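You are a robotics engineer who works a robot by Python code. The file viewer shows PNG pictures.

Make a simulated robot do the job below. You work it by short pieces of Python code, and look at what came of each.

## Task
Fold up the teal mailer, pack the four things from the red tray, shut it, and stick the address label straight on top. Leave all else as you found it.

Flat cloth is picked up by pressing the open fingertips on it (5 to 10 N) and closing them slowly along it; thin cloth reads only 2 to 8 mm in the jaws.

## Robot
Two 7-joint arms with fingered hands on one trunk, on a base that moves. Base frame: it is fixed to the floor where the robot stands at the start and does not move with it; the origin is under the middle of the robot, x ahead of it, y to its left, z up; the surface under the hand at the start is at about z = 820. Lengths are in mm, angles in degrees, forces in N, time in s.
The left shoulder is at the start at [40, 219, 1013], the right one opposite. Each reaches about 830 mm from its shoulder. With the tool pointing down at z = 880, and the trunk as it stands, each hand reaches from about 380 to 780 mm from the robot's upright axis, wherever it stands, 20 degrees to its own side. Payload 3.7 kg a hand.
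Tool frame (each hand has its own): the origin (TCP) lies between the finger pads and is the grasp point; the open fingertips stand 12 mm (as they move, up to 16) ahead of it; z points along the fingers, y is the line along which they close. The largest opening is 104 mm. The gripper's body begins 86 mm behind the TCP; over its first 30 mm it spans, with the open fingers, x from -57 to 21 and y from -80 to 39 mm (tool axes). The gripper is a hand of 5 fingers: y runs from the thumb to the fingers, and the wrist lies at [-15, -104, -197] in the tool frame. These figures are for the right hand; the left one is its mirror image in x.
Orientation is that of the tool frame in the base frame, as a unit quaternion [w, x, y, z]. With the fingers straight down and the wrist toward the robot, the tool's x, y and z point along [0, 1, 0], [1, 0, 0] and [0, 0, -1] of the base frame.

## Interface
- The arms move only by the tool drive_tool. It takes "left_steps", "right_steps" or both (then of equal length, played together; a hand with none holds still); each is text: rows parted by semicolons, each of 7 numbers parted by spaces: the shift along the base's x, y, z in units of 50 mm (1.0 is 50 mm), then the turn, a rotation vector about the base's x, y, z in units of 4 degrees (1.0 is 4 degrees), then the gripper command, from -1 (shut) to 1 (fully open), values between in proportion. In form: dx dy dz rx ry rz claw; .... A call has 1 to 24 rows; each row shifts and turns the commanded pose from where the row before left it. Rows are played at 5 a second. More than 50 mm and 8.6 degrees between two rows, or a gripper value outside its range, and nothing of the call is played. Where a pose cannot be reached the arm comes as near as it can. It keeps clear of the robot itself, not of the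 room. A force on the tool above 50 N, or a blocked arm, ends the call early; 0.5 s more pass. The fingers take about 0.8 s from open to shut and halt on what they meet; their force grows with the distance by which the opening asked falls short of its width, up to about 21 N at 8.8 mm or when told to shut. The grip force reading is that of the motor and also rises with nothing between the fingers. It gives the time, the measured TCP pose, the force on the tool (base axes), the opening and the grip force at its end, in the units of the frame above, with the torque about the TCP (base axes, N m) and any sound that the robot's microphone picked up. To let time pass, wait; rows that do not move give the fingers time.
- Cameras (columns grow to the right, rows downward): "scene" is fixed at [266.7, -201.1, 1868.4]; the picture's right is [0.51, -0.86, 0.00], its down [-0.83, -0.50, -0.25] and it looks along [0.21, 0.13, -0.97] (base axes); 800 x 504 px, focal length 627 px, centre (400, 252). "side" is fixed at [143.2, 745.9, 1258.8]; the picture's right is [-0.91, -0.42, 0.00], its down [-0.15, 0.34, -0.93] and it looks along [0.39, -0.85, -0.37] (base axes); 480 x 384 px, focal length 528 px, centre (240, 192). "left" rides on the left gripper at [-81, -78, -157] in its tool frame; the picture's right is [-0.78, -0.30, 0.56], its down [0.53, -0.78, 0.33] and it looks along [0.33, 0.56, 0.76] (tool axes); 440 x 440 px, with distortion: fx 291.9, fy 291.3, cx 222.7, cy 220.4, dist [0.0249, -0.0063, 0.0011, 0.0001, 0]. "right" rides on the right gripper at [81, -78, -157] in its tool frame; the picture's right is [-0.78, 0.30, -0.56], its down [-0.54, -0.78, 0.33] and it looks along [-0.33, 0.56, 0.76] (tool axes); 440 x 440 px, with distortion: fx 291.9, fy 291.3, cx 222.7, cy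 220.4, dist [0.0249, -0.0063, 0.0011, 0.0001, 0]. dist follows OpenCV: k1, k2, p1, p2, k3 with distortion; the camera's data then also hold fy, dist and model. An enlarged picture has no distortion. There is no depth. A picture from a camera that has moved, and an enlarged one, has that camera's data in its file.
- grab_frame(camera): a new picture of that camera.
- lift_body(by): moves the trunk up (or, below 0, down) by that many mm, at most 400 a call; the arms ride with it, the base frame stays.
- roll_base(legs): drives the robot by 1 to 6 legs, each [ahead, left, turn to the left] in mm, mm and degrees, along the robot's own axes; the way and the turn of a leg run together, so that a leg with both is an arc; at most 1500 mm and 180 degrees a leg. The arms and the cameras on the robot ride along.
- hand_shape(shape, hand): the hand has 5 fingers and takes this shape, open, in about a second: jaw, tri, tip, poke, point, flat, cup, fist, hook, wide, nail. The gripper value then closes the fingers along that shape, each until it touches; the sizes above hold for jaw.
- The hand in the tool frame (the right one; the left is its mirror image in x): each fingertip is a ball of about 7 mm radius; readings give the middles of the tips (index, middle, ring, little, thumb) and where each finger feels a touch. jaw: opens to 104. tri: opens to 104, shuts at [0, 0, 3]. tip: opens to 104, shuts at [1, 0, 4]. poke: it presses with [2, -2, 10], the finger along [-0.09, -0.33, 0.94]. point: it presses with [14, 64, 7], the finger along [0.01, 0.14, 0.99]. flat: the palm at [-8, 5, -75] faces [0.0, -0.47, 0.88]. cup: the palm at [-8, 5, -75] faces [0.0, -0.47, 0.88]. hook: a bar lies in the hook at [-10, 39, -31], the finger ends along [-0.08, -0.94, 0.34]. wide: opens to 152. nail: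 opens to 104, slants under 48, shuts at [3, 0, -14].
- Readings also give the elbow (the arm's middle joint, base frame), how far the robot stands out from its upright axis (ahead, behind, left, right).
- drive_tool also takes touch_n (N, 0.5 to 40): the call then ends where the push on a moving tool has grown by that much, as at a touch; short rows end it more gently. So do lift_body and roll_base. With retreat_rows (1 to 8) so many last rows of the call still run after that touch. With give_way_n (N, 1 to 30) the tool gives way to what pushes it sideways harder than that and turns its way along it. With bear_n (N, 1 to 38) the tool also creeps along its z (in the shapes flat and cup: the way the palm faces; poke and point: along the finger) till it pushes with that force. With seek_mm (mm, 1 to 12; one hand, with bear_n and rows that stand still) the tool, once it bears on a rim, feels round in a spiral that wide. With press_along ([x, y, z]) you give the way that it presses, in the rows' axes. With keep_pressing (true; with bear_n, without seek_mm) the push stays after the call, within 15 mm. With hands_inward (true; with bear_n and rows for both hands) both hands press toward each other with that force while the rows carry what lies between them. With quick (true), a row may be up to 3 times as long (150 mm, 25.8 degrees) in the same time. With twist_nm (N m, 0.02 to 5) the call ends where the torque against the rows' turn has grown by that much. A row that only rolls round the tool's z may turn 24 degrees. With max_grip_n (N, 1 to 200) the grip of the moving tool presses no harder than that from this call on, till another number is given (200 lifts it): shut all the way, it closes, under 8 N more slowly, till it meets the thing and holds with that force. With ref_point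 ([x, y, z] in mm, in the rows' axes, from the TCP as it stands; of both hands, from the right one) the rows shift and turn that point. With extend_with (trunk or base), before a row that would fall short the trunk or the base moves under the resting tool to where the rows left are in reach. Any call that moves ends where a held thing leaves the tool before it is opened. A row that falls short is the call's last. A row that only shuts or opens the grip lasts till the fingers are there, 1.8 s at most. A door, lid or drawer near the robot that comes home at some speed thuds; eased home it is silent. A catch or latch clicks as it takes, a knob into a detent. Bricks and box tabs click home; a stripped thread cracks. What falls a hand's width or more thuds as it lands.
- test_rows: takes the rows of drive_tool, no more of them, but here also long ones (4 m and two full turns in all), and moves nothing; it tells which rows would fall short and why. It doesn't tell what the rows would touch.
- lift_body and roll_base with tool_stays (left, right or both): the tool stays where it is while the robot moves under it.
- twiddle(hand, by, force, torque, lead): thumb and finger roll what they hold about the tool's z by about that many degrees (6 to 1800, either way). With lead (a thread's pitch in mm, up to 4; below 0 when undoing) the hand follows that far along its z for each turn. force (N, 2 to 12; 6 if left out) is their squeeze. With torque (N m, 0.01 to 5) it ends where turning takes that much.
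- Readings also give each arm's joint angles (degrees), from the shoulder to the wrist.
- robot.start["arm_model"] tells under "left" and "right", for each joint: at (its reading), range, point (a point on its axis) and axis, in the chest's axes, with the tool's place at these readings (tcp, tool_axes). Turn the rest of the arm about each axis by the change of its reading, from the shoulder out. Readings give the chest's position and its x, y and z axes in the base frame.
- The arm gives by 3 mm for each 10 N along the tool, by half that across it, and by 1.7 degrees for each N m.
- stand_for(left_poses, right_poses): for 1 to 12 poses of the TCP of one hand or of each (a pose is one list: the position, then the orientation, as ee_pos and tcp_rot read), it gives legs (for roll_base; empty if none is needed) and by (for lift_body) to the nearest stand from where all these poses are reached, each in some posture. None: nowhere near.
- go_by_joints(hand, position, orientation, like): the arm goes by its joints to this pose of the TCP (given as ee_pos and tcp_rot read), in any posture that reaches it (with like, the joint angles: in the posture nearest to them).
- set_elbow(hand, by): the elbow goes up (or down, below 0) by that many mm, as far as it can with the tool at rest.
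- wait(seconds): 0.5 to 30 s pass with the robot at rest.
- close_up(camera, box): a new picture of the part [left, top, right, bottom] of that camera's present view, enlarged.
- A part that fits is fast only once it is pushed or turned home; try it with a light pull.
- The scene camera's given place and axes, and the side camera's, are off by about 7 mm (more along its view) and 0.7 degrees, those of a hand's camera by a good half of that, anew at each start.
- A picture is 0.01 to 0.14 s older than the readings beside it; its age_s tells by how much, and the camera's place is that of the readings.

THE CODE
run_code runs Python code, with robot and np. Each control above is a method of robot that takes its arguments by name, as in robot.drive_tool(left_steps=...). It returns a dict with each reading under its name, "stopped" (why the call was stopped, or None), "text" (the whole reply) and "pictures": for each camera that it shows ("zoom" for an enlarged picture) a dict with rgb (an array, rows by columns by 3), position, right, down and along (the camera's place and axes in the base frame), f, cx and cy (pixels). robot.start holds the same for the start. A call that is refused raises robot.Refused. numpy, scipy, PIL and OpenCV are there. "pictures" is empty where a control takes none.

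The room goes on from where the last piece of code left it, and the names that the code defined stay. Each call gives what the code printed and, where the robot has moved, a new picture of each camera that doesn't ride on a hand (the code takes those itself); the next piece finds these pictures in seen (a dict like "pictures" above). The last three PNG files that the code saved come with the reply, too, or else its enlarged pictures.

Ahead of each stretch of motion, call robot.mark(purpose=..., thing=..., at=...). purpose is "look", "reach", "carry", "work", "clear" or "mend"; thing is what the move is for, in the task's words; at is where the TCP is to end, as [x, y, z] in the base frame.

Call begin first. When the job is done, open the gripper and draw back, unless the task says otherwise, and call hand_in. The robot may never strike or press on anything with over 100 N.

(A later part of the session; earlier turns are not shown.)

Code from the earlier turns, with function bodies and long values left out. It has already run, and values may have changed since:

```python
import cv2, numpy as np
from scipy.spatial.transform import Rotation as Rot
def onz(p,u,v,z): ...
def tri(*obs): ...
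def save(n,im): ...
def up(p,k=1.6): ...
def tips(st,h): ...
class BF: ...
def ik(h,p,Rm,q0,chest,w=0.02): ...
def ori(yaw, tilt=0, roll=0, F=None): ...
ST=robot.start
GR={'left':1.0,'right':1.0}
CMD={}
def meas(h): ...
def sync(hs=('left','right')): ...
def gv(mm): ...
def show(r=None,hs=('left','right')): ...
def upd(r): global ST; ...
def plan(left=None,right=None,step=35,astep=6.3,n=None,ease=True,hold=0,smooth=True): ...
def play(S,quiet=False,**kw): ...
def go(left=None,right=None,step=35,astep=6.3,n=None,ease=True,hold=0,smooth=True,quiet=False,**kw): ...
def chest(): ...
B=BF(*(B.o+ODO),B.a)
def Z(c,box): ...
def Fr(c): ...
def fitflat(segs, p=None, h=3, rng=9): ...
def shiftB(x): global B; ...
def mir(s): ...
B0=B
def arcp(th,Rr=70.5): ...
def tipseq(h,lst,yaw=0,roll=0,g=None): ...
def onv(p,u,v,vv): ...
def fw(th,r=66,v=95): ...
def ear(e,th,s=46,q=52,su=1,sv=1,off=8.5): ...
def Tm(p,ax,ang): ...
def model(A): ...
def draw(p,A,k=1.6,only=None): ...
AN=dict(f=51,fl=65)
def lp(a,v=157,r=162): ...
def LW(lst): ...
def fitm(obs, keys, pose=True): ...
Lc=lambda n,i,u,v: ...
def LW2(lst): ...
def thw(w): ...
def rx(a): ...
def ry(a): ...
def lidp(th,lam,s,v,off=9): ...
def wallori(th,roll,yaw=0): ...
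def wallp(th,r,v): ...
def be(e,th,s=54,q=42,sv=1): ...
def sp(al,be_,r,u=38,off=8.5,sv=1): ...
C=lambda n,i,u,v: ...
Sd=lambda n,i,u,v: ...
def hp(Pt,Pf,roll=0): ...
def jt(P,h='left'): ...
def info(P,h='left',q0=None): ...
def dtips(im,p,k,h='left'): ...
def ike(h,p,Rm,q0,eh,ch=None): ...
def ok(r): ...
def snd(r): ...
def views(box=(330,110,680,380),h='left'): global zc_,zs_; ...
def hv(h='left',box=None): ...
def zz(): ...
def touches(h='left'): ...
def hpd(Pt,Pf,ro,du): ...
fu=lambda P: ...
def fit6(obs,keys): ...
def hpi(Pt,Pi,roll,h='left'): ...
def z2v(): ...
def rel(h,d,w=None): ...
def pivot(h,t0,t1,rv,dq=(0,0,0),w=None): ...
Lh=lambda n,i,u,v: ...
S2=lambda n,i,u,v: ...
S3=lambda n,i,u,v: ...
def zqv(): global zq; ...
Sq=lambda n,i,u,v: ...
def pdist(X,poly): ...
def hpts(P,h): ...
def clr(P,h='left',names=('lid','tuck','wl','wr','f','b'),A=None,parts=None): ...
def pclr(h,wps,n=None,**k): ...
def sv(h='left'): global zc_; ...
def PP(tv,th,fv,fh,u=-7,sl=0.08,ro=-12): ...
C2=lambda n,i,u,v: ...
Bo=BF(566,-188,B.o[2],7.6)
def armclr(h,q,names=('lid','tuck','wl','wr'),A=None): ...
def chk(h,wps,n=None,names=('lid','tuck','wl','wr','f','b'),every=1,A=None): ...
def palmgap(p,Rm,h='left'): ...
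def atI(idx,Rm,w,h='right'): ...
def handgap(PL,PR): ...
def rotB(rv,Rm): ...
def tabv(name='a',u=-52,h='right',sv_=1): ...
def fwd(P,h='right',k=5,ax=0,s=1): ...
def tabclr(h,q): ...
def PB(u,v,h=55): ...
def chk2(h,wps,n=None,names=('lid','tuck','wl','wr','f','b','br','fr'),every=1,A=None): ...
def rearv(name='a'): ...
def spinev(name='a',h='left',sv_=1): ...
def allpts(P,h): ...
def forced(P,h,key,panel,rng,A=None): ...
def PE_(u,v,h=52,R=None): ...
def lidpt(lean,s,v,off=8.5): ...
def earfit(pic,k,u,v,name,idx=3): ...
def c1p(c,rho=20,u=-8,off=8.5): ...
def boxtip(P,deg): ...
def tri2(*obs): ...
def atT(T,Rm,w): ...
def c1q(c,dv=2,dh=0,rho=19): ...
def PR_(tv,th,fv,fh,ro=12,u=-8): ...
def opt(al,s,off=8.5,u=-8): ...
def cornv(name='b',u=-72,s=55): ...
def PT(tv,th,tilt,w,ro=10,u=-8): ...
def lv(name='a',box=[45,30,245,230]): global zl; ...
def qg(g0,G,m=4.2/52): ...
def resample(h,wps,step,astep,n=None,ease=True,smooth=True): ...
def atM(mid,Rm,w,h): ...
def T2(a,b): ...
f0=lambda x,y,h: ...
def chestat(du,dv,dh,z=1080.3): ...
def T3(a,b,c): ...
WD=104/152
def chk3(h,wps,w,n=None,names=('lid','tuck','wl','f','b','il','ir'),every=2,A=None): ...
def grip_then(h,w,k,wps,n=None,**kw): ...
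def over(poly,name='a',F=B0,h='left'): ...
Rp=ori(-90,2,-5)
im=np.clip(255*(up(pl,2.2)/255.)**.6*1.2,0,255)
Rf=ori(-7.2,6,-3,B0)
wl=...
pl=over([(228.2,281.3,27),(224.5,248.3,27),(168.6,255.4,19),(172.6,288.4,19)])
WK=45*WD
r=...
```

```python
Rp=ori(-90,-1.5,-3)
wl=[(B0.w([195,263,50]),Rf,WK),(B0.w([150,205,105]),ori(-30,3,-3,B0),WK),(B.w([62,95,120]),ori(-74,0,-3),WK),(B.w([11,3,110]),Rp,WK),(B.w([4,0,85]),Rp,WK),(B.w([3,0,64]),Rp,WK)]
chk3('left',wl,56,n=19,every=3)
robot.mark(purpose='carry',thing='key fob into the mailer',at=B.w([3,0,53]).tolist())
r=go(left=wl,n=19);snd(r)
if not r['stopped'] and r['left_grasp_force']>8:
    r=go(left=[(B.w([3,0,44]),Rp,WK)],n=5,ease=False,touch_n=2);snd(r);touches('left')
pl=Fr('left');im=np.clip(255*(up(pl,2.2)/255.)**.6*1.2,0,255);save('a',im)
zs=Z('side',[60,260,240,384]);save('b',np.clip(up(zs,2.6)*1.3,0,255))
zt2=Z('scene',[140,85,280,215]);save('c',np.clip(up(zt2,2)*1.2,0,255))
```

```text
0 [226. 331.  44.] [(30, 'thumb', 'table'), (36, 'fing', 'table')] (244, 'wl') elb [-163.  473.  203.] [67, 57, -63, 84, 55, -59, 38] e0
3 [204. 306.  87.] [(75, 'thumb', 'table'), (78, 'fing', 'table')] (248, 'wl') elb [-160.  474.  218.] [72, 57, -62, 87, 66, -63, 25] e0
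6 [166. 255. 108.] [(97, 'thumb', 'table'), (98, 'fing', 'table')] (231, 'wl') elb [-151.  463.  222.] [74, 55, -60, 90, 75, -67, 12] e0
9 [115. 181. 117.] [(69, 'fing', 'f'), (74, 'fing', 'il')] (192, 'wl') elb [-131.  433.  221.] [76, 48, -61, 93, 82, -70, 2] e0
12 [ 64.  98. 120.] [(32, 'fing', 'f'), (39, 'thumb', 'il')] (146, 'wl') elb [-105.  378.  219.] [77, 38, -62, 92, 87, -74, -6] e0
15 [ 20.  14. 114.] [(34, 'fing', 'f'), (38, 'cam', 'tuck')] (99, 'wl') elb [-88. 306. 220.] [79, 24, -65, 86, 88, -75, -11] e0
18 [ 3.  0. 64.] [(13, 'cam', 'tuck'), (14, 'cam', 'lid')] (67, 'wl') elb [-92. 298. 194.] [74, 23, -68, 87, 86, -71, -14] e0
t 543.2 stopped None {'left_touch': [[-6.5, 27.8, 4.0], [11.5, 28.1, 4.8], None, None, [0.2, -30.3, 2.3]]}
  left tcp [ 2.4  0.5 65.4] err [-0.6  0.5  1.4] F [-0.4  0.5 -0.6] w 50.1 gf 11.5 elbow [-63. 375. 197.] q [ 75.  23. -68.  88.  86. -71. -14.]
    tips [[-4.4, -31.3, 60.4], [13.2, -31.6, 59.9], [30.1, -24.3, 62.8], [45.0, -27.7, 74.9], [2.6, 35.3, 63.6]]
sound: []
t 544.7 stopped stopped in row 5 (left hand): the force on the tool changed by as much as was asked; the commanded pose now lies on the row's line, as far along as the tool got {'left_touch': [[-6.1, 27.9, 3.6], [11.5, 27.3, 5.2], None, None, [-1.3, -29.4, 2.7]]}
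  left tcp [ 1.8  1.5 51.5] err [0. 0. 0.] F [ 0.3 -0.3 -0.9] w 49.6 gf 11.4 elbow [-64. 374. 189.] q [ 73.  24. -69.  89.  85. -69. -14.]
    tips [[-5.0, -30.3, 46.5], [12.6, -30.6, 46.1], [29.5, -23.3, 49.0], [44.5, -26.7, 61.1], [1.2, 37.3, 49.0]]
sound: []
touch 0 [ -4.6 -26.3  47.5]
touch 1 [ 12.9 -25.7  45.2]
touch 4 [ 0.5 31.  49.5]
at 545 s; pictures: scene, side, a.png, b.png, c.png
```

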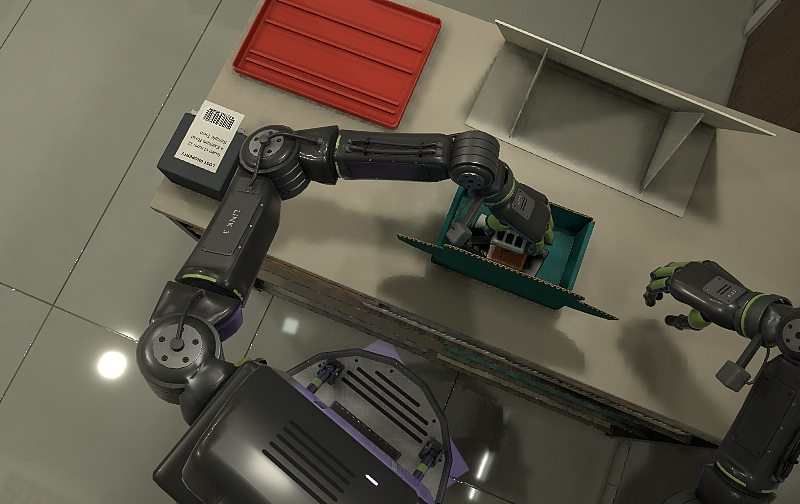

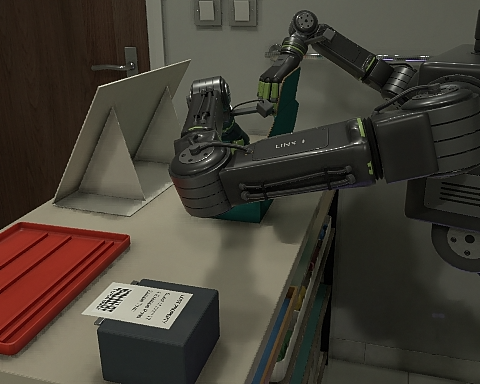

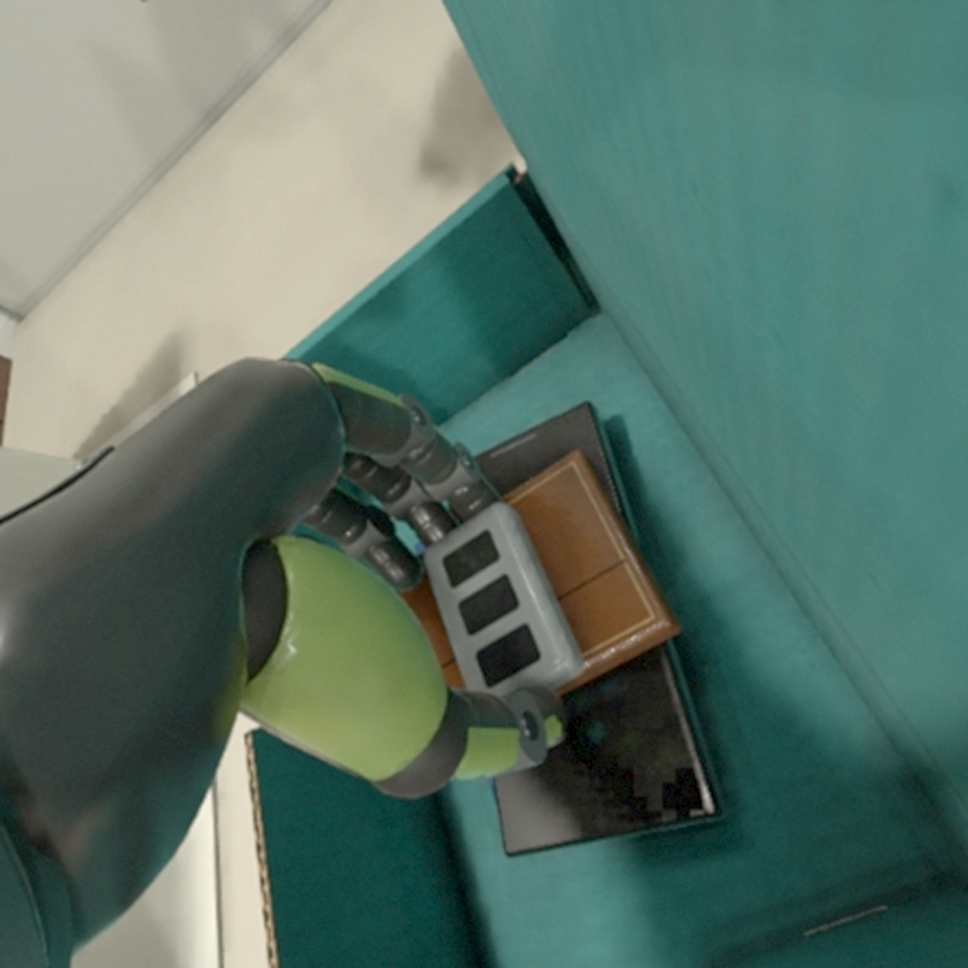

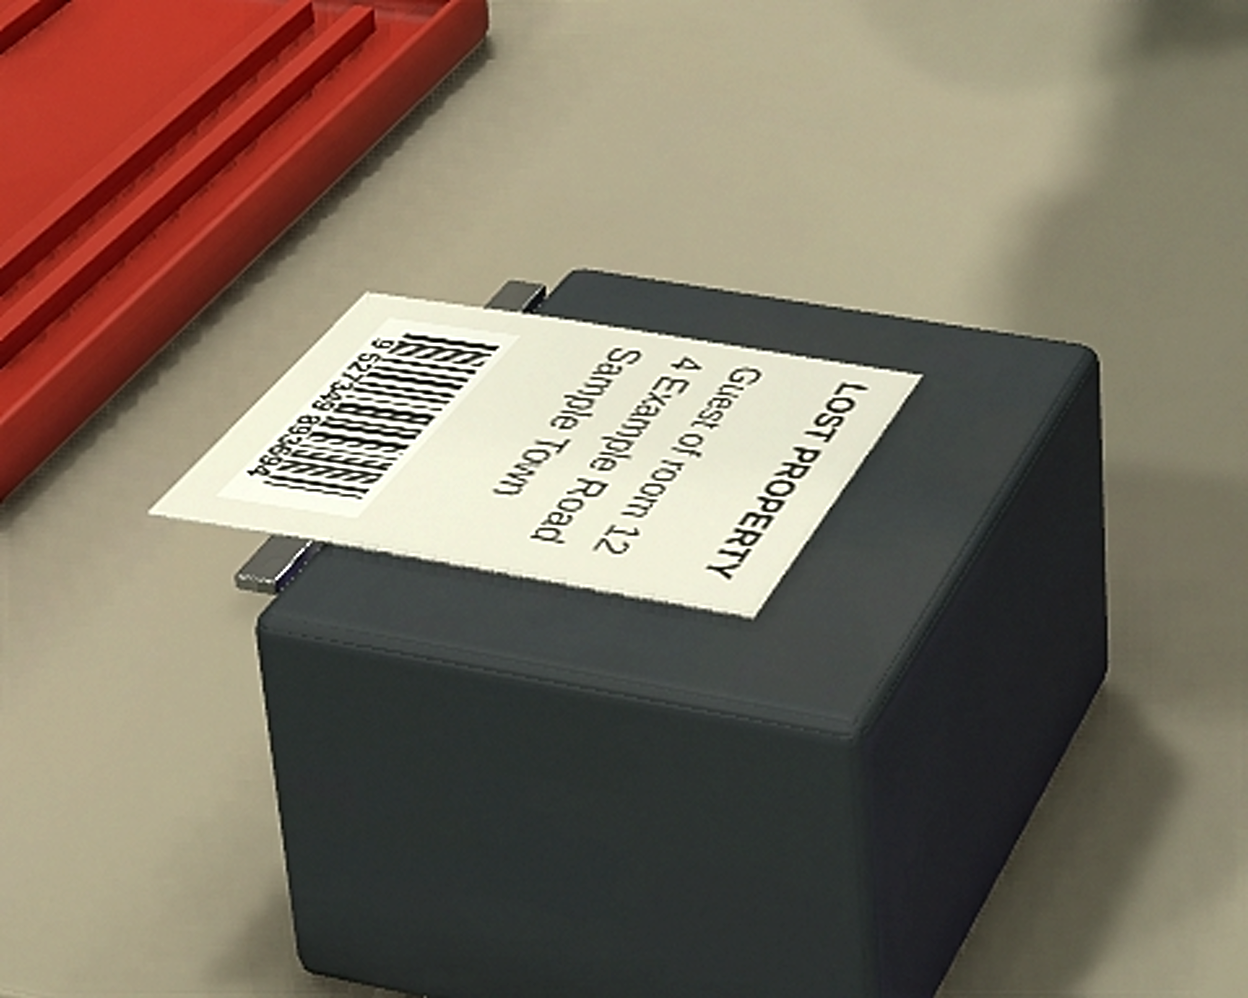

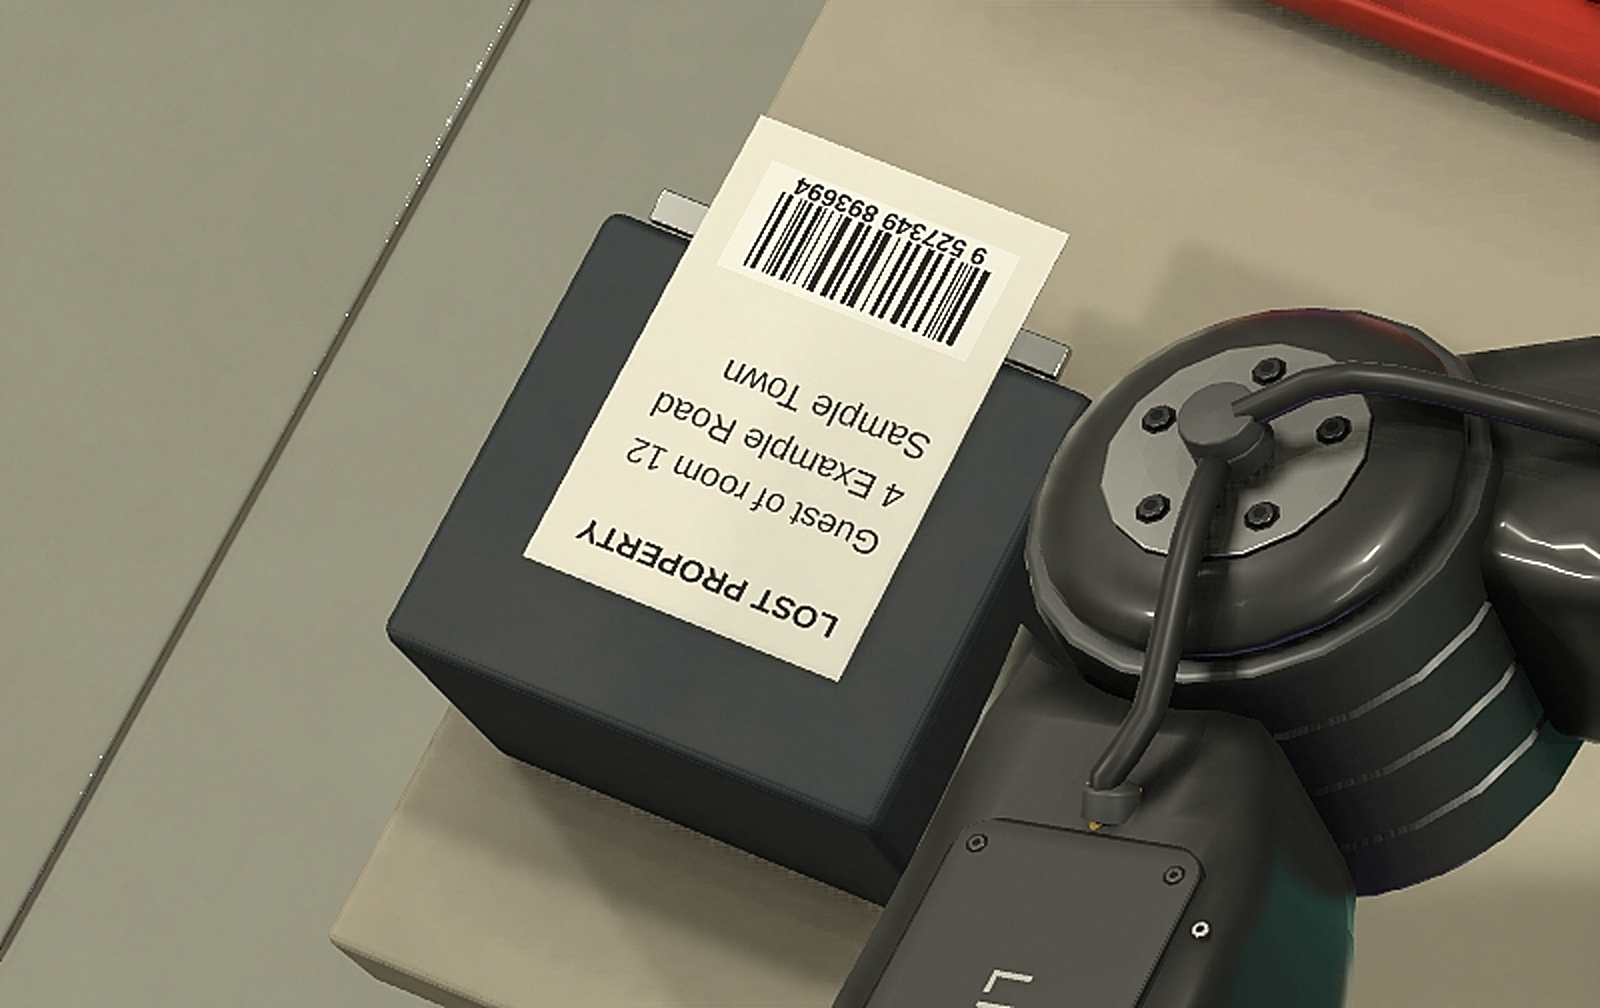

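```python
LC=[tri((zt2,a[0]/2,a[1]/2),(zs,b[0]/2.6,b[1]/2.6)) for a,b in(((761,115),(148,513)),((1069,234),(368,292)),((838,682),(923,375)),((523,557),(755,619)))]
print([(B0.l(X).round(1).tolist(),e) for X,e in LC])
print('bar',[B0.l(tri((zt2,a[0]/2,a[1]/2),(zs,b[0]/2.6,b[1]/2.6))[0]).round(1).tolist() for a,b in(((664,189),(235,575)),((1071,348),(513,281)),((1057,376),(546,286)))])
HH=np.array([-72.0,0,79.0])
def wingpt(sg,th,lam,s=98,d=48):
    l=np.radians(lam);t=np.radians(th);sh=np.array([np.sin(l),0,np.cos(l)]);nh=np.array([np.cos(l),0,-np.sin(l)]);vh=np.array([0,sg,0.])
    dh=np.cos(t)*vh+np.sin(t)*nh;mh=np.cos(t)*nh-np.sin(t)*vh
    return HH+s*sh+102.6*vh+d*dh,sh,dh,mh
def wingP(sg,th,lam,rho,mis,w,s=98,d=48):
    # rho: hand leans outward along the wing; mis: tilt relative to the wing's plane
    X,sh,dh,mh=wingpt(sg,th,lam,s,d);r_=np.radians(rho);z=-sh*np.cos(r_)-dh*np.sin(r_);y=mh
    Rm=B.R@np.c_[np.cross(y,z),y,z]@Rot.from_euler('x',-mis,degrees=True).as_matrix()
    return (B.w(X)-3.2*Rm[:,2],Rm,w)
def chestB0(u,v,dh,z=1082):
    o=B0.w([u,v,0]);o[2]=z;return o,Rot.from_euler('z',B0.a+dh,degrees=True).as_matrix()
WS=[(0,-13.5,10,-12),(45,-8,8,-4),(92,0,4,0),(92,20,-8,0),(92,38,-16,0)]
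def scan(st):
    ch=chestB0(*st);print('stand',st)
    for h,sg in(('left',1),('right',-1)):
        q=np.array(ST[h+'_joint angles'])
        for a in WS:
            P=wingP(sg,*a,3);q,e_,pts=ik(h,P[0],P[1],q,ch);print('  ',h,a[:2],'e%.0f'%e_,q.round(0).astype(int).tolist(),'d%.0f'%np.linalg.norm(pts[5]-pts[1]),'elb',Bo.l(pts[3]).round(0))
    for k,h,(p,Rm) in(('lab','left',(B0.w([-15,467,82]),ori(-89,0,-3,B0))),('labput','left',(B.w([45,0,92]),ori(-90,0,-3))),('tuckL','left',(B.w([30,-8,190]),ori(0,0,-6))),('press','right',(B.w([-30,-15,92]),ori(80,10,6)))):
        q,e_,pts=ik(h,p,Rm,np.array(ST[h+'_joint angles']),ch);print('  ',k,'e%.0f'%e_,q.round(0).astype(int).tolist(),'d%.0f'%np.linalg.norm(pts[5]-pts[1]))
for st in[(-495,67,-14.9),(-495,20,-3),(-510,20,-7),(-495,20,-3,1150)]: scan(st)
```

```text
[([-2.4, 509.2, 75.5], [0.2, 0.2]), ([-1.9, 433.3, 75.8], [0.1, 0.1]), ([-116.3, 432.2, 76.8], [0.1, 0.1]), ([-116.8, 508.3, 76.2], [0.0, 0.0])]
bar [[-26.7, 520.8, 75.4], [-26.3, 421.0, 75.3], [-33.4, 420.9, 75.3]]
stand (-495, 67, -14.9)
   left (0, -13.5) e0 [91, 39, -64, 141, 71, -113, 108] d242 elb [-58. 400. 280.]
   left (45, -8) e0 [84, 47, -58, 128, 76, -87, 48] d304 elb [-79. 444. 252.]
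   left (92, 0) e0 [77, 36, -50, 101, 97, -88, -11] d420 elb [-57. 387. 217.]
   left (92, 20) e0 [75, 33, -51, 88, 101, -90, -18] d466 elb [-55. 373. 205.]
   left (92, 38) e0 [73, 29, -51, 75, 105, -93, -24] d510 elb [-53. 353. 193.]
   right (0, -13.5) e0 [60, 48, -29, 122, 71, -97, 40] d329 elb [-336. -408.  169.]
   right (45, -8) e0 [66, 37, -30, 100, 84, -98, -9] d423 elb [-279. -373.  172.]
   right (92, 0) e0 [77, 21, -40, 69, 97, -113, -54] d526 elb [-207. -309.  214.]
   right (92, 20) e0 [84, 15, -50, 46, 100, -113, -63] d577 elb [-185. -278.  246.]
   right (92, 38) e9 [96, 1, -114, 10, 153, -113, -83] d611 elb [-159. -202.  289.]
   lab e0 [70, 87, -66, 75, 125, -93, -83] d510
   labput e0 [78, 21, -65, 77, 90, -74, -22] d503
   tuckL e0 [88, 10, -64, 93, 49, -110, 84] d450
   press e0 [62, 24, -45, 85, 97, -88, -41] d476
stand (-495, 20, -3)
   left (0, -13.5) e0 [81, 34, -55, 137, 65, -113, 92] d259 elb [-119.  404.  235.]
   left (45, -8) e0 [76, 37, -49, 122, 75, -92, 35] d333 elb [-131.  420.  213.]
   left (92, 0) e0 [74, 22, -44, 92, 94, -96, -20] d451 elb [-102.  348.  197.]
   left (92, 20) e0 [74, 19, -45, 78, 96, -98, -27] d500 elb [-98. 330. 195.]
   left (92, 38) e0 [74, 14, -46, 61, 98, -102, -33] d545 elb [-93. 304. 193.]
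   right (0, -13.5) e0 [53, 57, -20, 135, 73, -101, 53] d274 elb [-283. -453.  174.]
   right (45, -8) e0 [58, 47, -22, 114, 85, -99, 3] d366 elb [-236. -418.  162.]
   right (92, 0) e0 [69, 31, -30, 86, 98, -113, -40] d473 elb [-165. -348.  180.]
   right (92, 20) e0 [73, 27, -37, 70, 99, -113, -46] d524 elb [-150. -331.  196.]
   right (92, 38) e0 [79, 23, -50, 50, 104, -113, -53] d570 elb [-134. -309.  220.]
   lab e0 [72, 62, -53, 53, 108, -107, -89] d564
   labput e0 [79, 10, -65, 68, 93, -76, -32] d529
   tuckL e0 [89, 4, -66, 90, 51, -104, 79] d460
   press e0 [56, 36, -40, 100, 96, -83, -30] d425
stand (-510, 20, -7)
   left (0, -13.5) e0 [81, 39, -54, 138, 65, -112, 92] d258 elb [-122.  405.  235.]
   left (45, -8) e0 [75, 41, -48, 122, 75, -91, 35] d332 elb [-134.  420.  214.]
   left (92, 0) e0 [74, 27, -44, 93, 95, -96, -21] d451 elb [-103.  349.  198.]
   left (92, 20) e0 [74, 23, -44, 78, 97, -98, -27] d499 elb [-99. 329. 195.]
   left (92, 38) e0 [74, 19, -45, 62, 99, -102, -33] d545 elb [-93. 304. 194.]
   right (0, -13.5) e0 [58, 49, -25, 129, 68, -103, 50] d301 elb [-291. -438.  164.]
   right (45, -8) e0 [62, 40, -26, 107, 81, -99, -1] d394 elb [-249. -404.  163.]
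   right (92, 0) e0 [73, 24, -33, 77, 94, -113, -45] d503 elb [-183. -335.  193.]
   right (92, 20) e0 [78, 20, -41, 58, 96, -113, -53] d553 elb [-167. -313.  216.]
   right (92, 38) e0 [87, 12, -59, 30, 106, -113, -65] d600 elb [-148. -271.  256.]
   lab e0 [71, 66, -53, 52, 109, -107, -90] d566
   labput e0 [79, 15, -65, 68, 93, -76, -32] d527
   tuckL e0 [88, 9, -65, 91, 50, -104, 78] d458
   press e0 [60, 28, -43, 91, 95, -84, -34] d455
stand (-495, 20, -3, 1150)
   left (0, -13.5) e0 [64, 33, -55, 141, 48, -113, 87] d241 elb [-139.  402.  223.]
   left (45, -8) e0 [63, 37, -48, 125, 65, -88, 32] d316 elb [-151.  424.  225.]
   left (92, 0) e0 [65, 23, -44, 96, 88, -93, -24] d440 elb [-119.  354.  218.]
   left (92, 20) e0 [65, 19, -45, 80, 91, -95, -31] d494 elb [-112.  333.  219.]
   left (92, 38) e0 [67, 14, -46, 62, 93, -98, -38] d544 elb [-105.  305.  222.]
   right (0, -13.5) e0 [31, 44, -5, 138, 57, -106, 42] d256 elb [-300. -407.  145.]
   right (45, -8) e0 [41, 38, -10, 118, 73, -103, -4] d351 elb [-253. -384.  156.]
   right (92, 0) e0 [57, 28, -24, 89, 89, -113, -45] d462 elb [-182. -337.  194.]
   right (92, 20) e0 [62, 25, -30, 72, 89, -113, -51] d518 elb [-163. -320.  212.]
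   right (92, 38) e0 [69, 21, -40, 50, 92, -113, -58] d569 elb [-141. -297.  238.]
   lab e0 [64, 61, -54, 52, 109, -100, -94] d566
   labput e0 [73, 11, -68, 67, 90, -71, -36] d530
   tuckL e0 [78, 5, -67, 94, 41, -102, 78] d447
   press e0 [49, 36, -42, 98, 92, -78, -36] d430
at 545 s; pictures: none, as the robot has not moved
```

```python
def scan2(ch,WSL,WSR):
    for h,sg,W_ in(('left',1,WSL),('right',-1,WSR)):
        q=np.array(ST[h+'_joint angles'])
        for a in W_:
            P=wingP(sg,*a,3);q,e_,pts=ik(h,P[0],P[1],q,ch);A=dict(AN,lid=a[1],wl=a[0],wr=a[0],tuck=-3)
            print('  ',h,a,'e%.0f'%e_,q.round(0).astype(int).tolist(),'d%.0f'%np.linalg.norm(pts[5]-pts[1]),'elb',Bo.l(pts[3]).round(0),clr(P,h,names=('lid','tuck'),A=A)[:2])
WSL=[(0,-13.5,0,-28),(20,-10,0,-18),(45,-6,0,-6),(70,-3,0,3),(92,2,0,6),(92,20,-10,8),(92,37,-17,8)]
WSR=[(0,-13.5,8,-10),(20,-10,6,-3),(45,-6,3,5),(70,-3,0,13),(92,2,-3,18),(92,20,-11,20),(92,37,-17,20)]
scan2(chest(),WSL,WSR)
print(model(dict(AN,lid=30,wl=90,wr=90))['wl'].round(0),wingpt(1,90,30,63.7,66.4)[0].round(0),model(dict(AN,lid=30,tuck=100))['tuck'].round(0)[:4])
```

```text
left (0, -13.5, 0, -28) e0 [99, 36, -71, 126, 88, -111, 102] d314 elb [-55. 386. 314.] [(34, 'fing', 'lid'), (38, 'thumb', 'lid')]
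   left (20, -10, 0, -18) e0 [99, 38, -72, 126, 81, -105, 80] d312 elb [-59. 397. 313.] [(35, 'fing', 'lid'), (37, 'palm', 'tuck')]
   left (45, -6, 0, -6) e0 [95, 45, -69, 127, 77, -89, 50] d310 elb [-71. 431. 292.] [(31, 'palm', 'tuck'), (36, 'fing', 'lid')]
   left (70, -3, 0, 3) e0 [86, 49, -64, 120, 86, -73, 17] d340 elb [-81. 451. 262.] [(30, 'palm', 'tuck'), (36, 'fing', 'lid')]
   left (92, 2, 0, 6) e0 [80, 43, -58, 105, 102, -75, -15] d405 elb [-68. 423. 235.] [(27, 'palm', 'tuck'), (32, 'fing', 'lid')]
   left (92, 20, -10, 8) e0 [76, 41, -57, 94, 108, -76, -22] d447 elb [-66. 414. 217.] [(12, 'palm', 'tuck'), (22, 'fing', 'tuck')]
   left (92, 37, -17, 8) e0 [74, 37, -57, 81, 113, -80, -27] d489 elb [-61. 394. 202.] [(2, 'palm', 'tuck'), (14, 'fing', 'tuck')]
   right (0, -13.5, 8, -10) e0 [58, 47, -27, 125, 67, -98, 40] d318 elb [-334. -404.  163.] [(34, 'fing', 'lid'), (40, 'thumb', 'lid')]
   right (20, -10, 6, -3) e0 [59, 45, -27, 118, 73, -93, 18] d350 elb [-324. -398.  161.] [(35, 'fing', 'lid'), (40, 'palm', 'tuck')]
   right (45, -6, 3, 5) e0 [60, 39, -26, 106, 83, -91, -12] d400 elb [-300. -381.  154.] [(35, 'palm', 'tuck'), (36, 'fing', 'lid')]
   right (70, -3, 0, 13) e0 [62, 32, -24, 90, 95, -97, -39] d459 elb [-267. -353.  152.] [(29, 'palm', 'tuck'), (36, 'fing', 'lid')]
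   right (92, 2, -3, 18) e0 [68, 22, -27, 69, 102, -109, -59] d525 elb [-223. -314.  171.] [(25, 'palm', 'tuck'), (30, 'fing', 'lid')]
   right (92, 20, -11, 20) e0 [74, 16, -30, 48, 101, -113, -64] d574 elb [-197. -286.  196.] [(15, 'palm', 'tuck'), (21, 'fing', 'tuck')]
   right (92, 37, -17, 20) e3 [89, 7, -81, 10, 138, -113, -81] d611 elb [-166. -235.  264.] [(8, 'palm', 'tuck'), (13, 'fing', 'tuck')]
[[-71. 103.  79.]
 [-58. 103.  75.]
 [-41. 103.  74.]
 [-14. 103.  82.]
 [ 17. 103. 100.]
 [ 40. 103. 141.]
 [ -7. 103. 193.]] [ 17. 103. 101.] [[ -3.  98. 199.]
 [ 36.  98. 167.]
 [ 46.  92. 159.]
 [ 50.  79. 155.]]
at 545 s; pictures: none, as the robot has not moved
```

```python
WSL=[(0,-13.5,0,-24),(20,-10,0,-15),(45,-6,0,-4),(70,-3,0,5),(92,2,0,10),(92,22,-9,12),(92,44,-16,12)]
WSR=[(0,-13.5,4,-16),(20,-10,3,-8),(45,-6,2,2),(70,-3,0,11),(92,2,0,16),(92,22,-9,18),(92,44,-16,18)]
for st in[(-495,25,-3,1082),(-497,30,0,1082)]:
    ch=chestB0(*st);print(st);scan2(ch,WSL,WSR)
    for k,h,(p,Rm) in(('lab','left',(B0.w([-14,470,82]),ori(-89.5,0,-3,B0))),('labput','left',(B.w([45,0,92]),ori(-90,0,-3))),('tuckL','left',(B.w([30,-8,190]),ori(0,0,-6))),('tuckR','right',(B.w([30,8,190]),ori(0,0,6))),('tuckR2','right',(B.w([25,8,100]),ori(0,-10,6)))):
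        q,e_,pts=ik(h,p,Rm,np.array(ST[h+'_joint angles']),ch);print('  ',k,'e%.0f'%e_,q.round(0).astype(int).tolist(),'d%.0f'%np.linalg.norm(pts[5]-pts[1]),'elb',Bo.l(pts[3]).round(0))
```

```text
(-495, 25, -3, 1082)
   left (0, -13.5, 0, -24) e0 [95, 30, -68, 124, 80, -110, 92] d322 elb [-110.  390.  298.] [(34, 'fing', 'lid'), (37, 'thumb', 'tuck')]
   left (20, -10, 0, -15) e0 [95, 33, -68, 124, 75, -102, 69] d323 elb [-116.  404.  294.] [(35, 'fing', 'lid'), (35, 'palm', 'tuck')]
   left (45, -6, 0, -4) e0 [89, 38, -65, 122, 75, -86, 39] d332 elb [-129.  430.  270.] [(30, 'palm', 'tuck'), (36, 'fing', 'lid')]
   left (70, -3, 0, 5) e0 [81, 39, -58, 113, 87, -74, 5] d370 elb [-135.  435.  235.] [(30, 'palm', 'tuck'), (36, 'fing', 'lid')]
   left (92, 2, 0, 10) e0 [76, 32, -53, 96, 103, -79, -25] d437 elb [-119.  400.  209.] [(27, 'palm', 'tuck'), (32, 'fing', 'lid')]
   left (92, 22, -9, 12) e0 [74, 27, -52, 81, 109, -83, -31] d491 elb [-111.  377.  195.] [(14, 'palm', 'tuck'), (23, 'fing', 'tuck')]
   left (92, 44, -16, 12) e0 [73, 20, -53, 60, 114, -91, -36] d549 elb [-101.  338.  186.] [(4, 'palm', 'tuck'), (14, 'fing', 'tuck')]
   right (0, -13.5, 4, -16) e0 [62, 55, -28, 132, 73, -108, 54] d285 elb [-260. -440.  190.] [(34, 'fing', 'lid'), (40, 'thumb', 'lid')]
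   right (20, -10, 3, -8) e0 [60, 55, -26, 128, 75, -99, 31] d306 elb [-264. -440.  184.] [(35, 'fing', 'lid'), (36, 'palm', 'tuck')]
   right (45, -6, 2, 2) e0 [55, 52, -22, 118, 84, -91, 1] d348 elb [-260. -431.  165.] [(34, 'palm', 'tuck'), (36, 'fing', 'lid')]
   right (70, -3, 0, 11) e0 [55, 45, -19, 105, 96, -93, -27] d404 elb [-235. -404.  146.] [(29, 'palm', 'tuck'), (36, 'fing', 'lid')]
   right (92, 2, 0, 16) e0 [61, 34, -22, 85, 105, -105, -46] d476 elb [-190. -361.  151.] [(29, 'palm', 'tuck'), (32, 'fing', 'tuck')]
   right (92, 22, -9, 18) e0 [65, 29, -26, 67, 105, -109, -49] d530 elb [-168. -335.  160.] [(16, 'palm', 'tuck'), (23, 'fing', 'tuck')]
   right (92, 44, -16, 18) e0 [72, 23, -37, 41, 108, -113, -54] d585 elb [-141. -305.  189.] [(7, 'palm', 'tuck'), (14, 'fing', 'tuck')]
   lab e0 [72, 62, -53, 53, 108, -107, -89] d564 elb [-224.  524.  227.]
   labput e0 [79, 9, -65, 67, 93, -76, -32] d531 elb [-86. 278. 213.]
   tuckL e0 [89, 3, -66, 89, 51, -104, 79] d463 elb [-82. 244. 268.]
   tuckR e0 [72, 18, -43, 106, 45, -111, 55] d400 elb [-132. -279.  185.]
   tuckR2 e0 [64, 20, -46, 102, 46, -107, 53] d413 elb [-150. -284.  142.]
(-497, 30, 0, 1082)
   left (0, -13.5, 0, -24) e0 [95, 26, -68, 121, 79, -110, 90] d336 elb [-120.  390.  296.] [(34, 'fing', 'lid'), (37, 'thumb', 'tuck')]
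   left (20, -10, 0, -15) e0 [94, 28, -69, 121, 74, -101, 67] d337 elb [-126.  404.  293.] [(35, 'fing', 'lid'), (35, 'palm', 'tuck')]
   left (45, -6, 0, -4) e0 [89, 33, -65, 119, 74, -85, 38] d346 elb [-138.  428.  269.] [(30, 'palm', 'tuck'), (36, 'fing', 'lid')]
   left (70, -3, 0, 5) e0 [81, 34, -59, 110, 86, -75, 3] d384 elb [-141.  432.  233.] [(30, 'palm', 'tuck'), (36, 'fing', 'lid')]
   left (92, 2, 0, 10) e0 [76, 26, -53, 92, 102, -80, -27] d452 elb [-126.  394.  208.] [(27, 'palm', 'tuck'), (32, 'fing', 'lid')]
   left (92, 22, -9, 12) e0 [75, 21, -53, 76, 108, -84, -33] d505 elb [-119.  370.  196.] [(14, 'palm', 'tuck'), (23, 'fing', 'tuck')]
   left (92, 44, -16, 12) e0 [74, 13, -53, 53, 112, -92, -38] d564 elb [-108.  326.  192.] [(4, 'palm', 'tuck'), (14, 'fing', 'tuck')]
   right (0, -13.5, 4, -16) e0 [60, 62, -26, 134, 75, -105, 55] d278 elb [-269. -446.  202.] [(34, 'fing', 'lid'), (40, 'thumb', 'lid')]
   right (20, -10, 3, -8) e0 [57, 62, -24, 129, 77, -96, 32] d299 elb [-271. -446.  196.] [(35, 'fing', 'lid'), (36, 'palm', 'tuck')]
   right (45, -6, 2, 2) e0 [52, 59, -19, 120, 87, -88, 1] d341 elb [-267. -438.  176.] [(34, 'palm', 'tuck'), (36, 'fing', 'lid')]
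   right (70, -3, 0, 11) e0 [52, 51, -17, 107, 99, -91, -27] d397 elb [-238. -411.  153.] [(29, 'palm', 'tuck'), (36, 'fing', 'lid')]
   right (92, 2, 0, 16) e0 [59, 40, -21, 87, 108, -104, -46] d469 elb [-189. -366.  152.] [(29, 'palm', 'tuck'), (32, 'fing', 'tuck')]
   right (92, 22, -9, 18) e0 [63, 34, -25, 70, 107, -108, -48] d523 elb [-166. -340.  158.] [(16, 'palm', 'tuck'), (23, 'fing', 'tuck')]
   right (92, 44, -16, 18) e0 [70, 28, -35, 46, 109, -113, -52] d577 elb [-140. -309.  180.] [(7, 'palm', 'tuck'), (14, 'fing', 'tuck')]
   lab e0 [75, 56, -54, 50, 106, -108, -89] d571 elb [-224.  522.  226.]
   labput e0 [80, 3, -66, 61, 93, -77, -35] d546 elb [-98. 270. 218.]
   tuckL e0 [90, -1, -68, 85, 51, -101, 77] d478 elb [-96. 245. 274.]
   tuckR e0 [71, 22, -41, 108, 46, -113, 55] d389 elb [-126. -278.  181.]
   tuckR2 e0 [62, 24, -44, 105, 47, -108, 54] d403 elb [-145. -285.  138.]
at 545 s; pictures: none, as the robot has not moved
```

```python
sync();GR['left']=gv(WK)
AN.update(lid=-13,tuck=2,wl=0,wr=0)
HL=wingP(1,20,-10,0,-12,66*WD,s=150,d=46);HR=wingP(-1,20,-10,3,-8,66,s=150,d=46)
wl=[(B.w([3,1,85]),Rp,66*WD),(B.w([12,20,125]),ori(-85,-2,-3),66*WD),(B.w([5,115,200]),ori(-52,-4,-3),66*WD),(B.w([-40,150,232]),ori(-28,-4,0),66*WD),HL]
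wr=[(B.w([-20,-205,215]),ori(42,0,4),50),(B.w([-55,-165,234]),ori(26,0,3),66),HR]
print(jt((HL[0],HL[1],66),'left').round(0).tolist());print(jt(HR,'right').round(0).tolist())
chk3('left',wl,66,n=17,every=2)
chk3('right',wr,60,n=17,every=4,names=('lid','tuck','wr'))
```

```text
[[-47.0, 127.0, 227.0], [-41.0, 143.0, 228.0], [-35.0, 158.0, 232.0], [-30.0, 172.0, 248.0], [-120.0, 159.0, 232.0], [-171.0, 180.0, 435.0], [-180.0, 84.0, 388.0]]
[[-47.0, -126.0, 230.0], [-41.0, -142.0, 230.0], [-35.0, -157.0, 234.0], [-31.0, -172.0, 249.0], [-120.0, -160.0, 229.0], [-180.0, -196.0, 427.0], [-188.0, -97.0, 387.0]]
0 [ 2.  1. 73.] [(13, 'cam', 'tuck'), (15, 'cam', 'lid')] (70, 'wl') elb [-90. 300. 198.] [75, 24, -68, 88, 87, -71, -14] e0
2 [ 10.  13. 115.] [(25, 'cam', 'tuck'), (40, 'fing', 'f')] (94, 'wl') elb [-87. 306. 221.] [80, 25, -66, 89, 88, -75, -9] e0
4 [ 14.  39. 146.] [(32, 'cam', 'tuck'), (61, 'fing', 'f')] (115, 'tuck') elb [-89. 329. 238.] [83, 29, -64, 94, 87, -77, 1] e0
6 [ 13.  74. 172.] [(49, 'cam', 'tuck'), (81, 'thumb', 'wl')] (128, 'tuck') elb [-95. 359. 253.] [85, 35, -63, 100, 86, -80, 13] e0
8 [  8. 107. 193.] [(68, 'cam', 'tuck'), (75, 'thumb', 'wl')] (141, 'tuck') elb [-103.  385.  268.] [88, 40, -62, 106, 84, -84, 26] e0
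10 [ -3. 128. 212.] [(64, 'thumb', 'wl'), (81, 'cam', 'tuck')] (149, 'tuck') elb [-109.  396.  284.] [92, 42, -62, 111, 82, -90, 39] e0
12 [-21. 144. 227.] [(52, 'thumb', 'wl'), (75, 'thumb', 'lid')] (153, 'tuck') elb [-112.  401.  300.] [96, 43, -62, 116, 81, -96, 52] e0
14 [-45. 150. 232.] [(40, 'thumb', 'wl'), (64, 'thumb', 'lid')] (150, 'tuck') elb [-111.  395.  314.] [99, 41, -63, 122, 81, -102, 65] e0
16 [-82. 146. 233.] [(37, 'thumb', 'wl'), (49, 'thumb', 'tuck')] (145, 'tuck') elb [-105.  368.  335.] [103, 36, -65, 127, 83, -110, 81] e0
0 [ -40. -231.  159.] [(62, 'fing', 'wr'), (83, 'palm', 'wr')] (169, 'wr') elb [-341. -415.  205.] [72, 43, -39, 77, 97, -100, -37] e0
4 [ -24. -216.  199.] [(81, 'thumb', 'wr'), (88, 'fing', 'wr')] (174, 'wr') elb [-328. -410.  224.] [77, 41, -40, 78, 93, -98, -26] e0
8 [ -24. -193.  224.] [(65, 'thumb', 'wr'), (97, 'fing', 'wr')] (177, 'wr') elb [-329. -411.  232.] [79, 41, -40, 87, 89, -96, -10] e0
12 [ -53. -167.  234.] [(42, 'thumb', 'wr'), (77, 'thumb', 'lid')] (164, 'tuck') elb [-342. -421.  233.] [78, 44, -40, 100, 85, -96, 8] e0
16 [ -83. -146.  233.] [(34, 'thumb', 'wr'), (50, 'thumb', 'tuck')] (150, 'tuck') elb [-354. -428.  233.] [78, 47, -40, 114, 81, -96, 22] e0
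at 545 s; pictures: none, as the robot has not moved
```

```python
robot.mark(purpose='reach',thing='both wings of the mailer lid',at=HL[0].tolist())
g=gv(66*WD);preL=[(CMD['left'][0],CMD['left'][1],g)]*2;GR['left']=g
S=plan(left=wl[:3],right=wr[:1],n=10)
S['left']=preL+S['left'];S['right']=[(CMD['right'][0],CMD['right'][1],GR['right'])]*2+S['right']
r=ok(play(S));snd(r)
r=upd(robot.roll_base(legs=[[3.5,-39,13]],tool_stays='both'));print(r['stopped'],r['robot x, y, heading'],r['chest position']);sync();show(r)
print('robot in B0',B0.l([*r['robot x, y, heading'][:2],0]).round(1),Bo.l(r['right_elbow']))
sv('left');pl=Fr('left');save('a',np.clip(255*(draw(pl,AN,2.2,only=['base','f','b','ir','il','lid','wr','wl'])/255.)**.6*1.2,0,255))
pr=Fr('right');save('b',np.clip(255*(draw(pr,AN,2.2,only=['base','f','b','ir','il','lid','wr','wl'])/255.)**.6*1.2,0,255))
```

```text
t 548.7 stopped None {}
  left tcp [  3.9 114.5 198.8] err [-1.1 -0.5 -1.2] F [ 0.5 -0.1  0.2] w 66.8 gf 0.1 elbow [-74. 465. 273.] q [ 89.  40. -62. 108.  83. -86.  31.]
    tips [[23.3, 79.5, 192.6], [37.1, 88.9, 192.4], [49.7, 99.5, 194.3], [62.7, 107.8, 205.7], [-21.4, 146.9, 198.7]]
  right tcp [ -20.3 -202.7  216.6] err [-0.3  2.3  1.6] F [-0.3  1.6 -0.2] w 48.3 gf 0.1 elbow [-309. -333.  232.] q [ 78.  41. -40.  82.  90. -97. -18.]
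    tips [[-1.1, -176.2, 214.0], [11.4, -188.5, 211.2], [22.4, -200.7, 214.3], [34.5, -210.1, 225.3], [-44.5, -224.8, 214.3]]
sound: []
None [109.6, -193.3, 5.2] [112.8, -197.8, 1087.1]
t 551.2 stopped None {}
  left tcp [  3.2 111.1 198.3] err [0. 0. 0.] F [ 0.3 -0.8 -0.1] w 66.8 gf 0.0 elbow [-128.  447.  272.] q [ 89.  29. -63.  99.  84. -84.  20.]
    tips [[22.6, 76.0, 192.1], [36.4, 85.5, 191.8], [49.0, 96.1, 193.8], [62.0, 104.4, 205.1], [-22.1, 143.5, 198.3]]
  right tcp [ -21.7 -206.4  214.9] err [0. 0. 0.] F [-0.4  0.6  0.1] w 48.3 gf 0.1 elbow [-288. -387.  222.] q [ 69.  58. -32.  98.  94. -95.  -7.]
    tips [[-2.5, -179.9, 212.4], [10.0, -192.1, 209.7], [21.0, -204.4, 212.8], [33.0, -213.8, 223.9], [-46.0, -228.4, 212.5]]
robot in B0 [-498.3   35.  -818.3] [-261.6 -441.4  221.6]
at 551 s; pictures: scene, side, c.png, a.png, b.png
```

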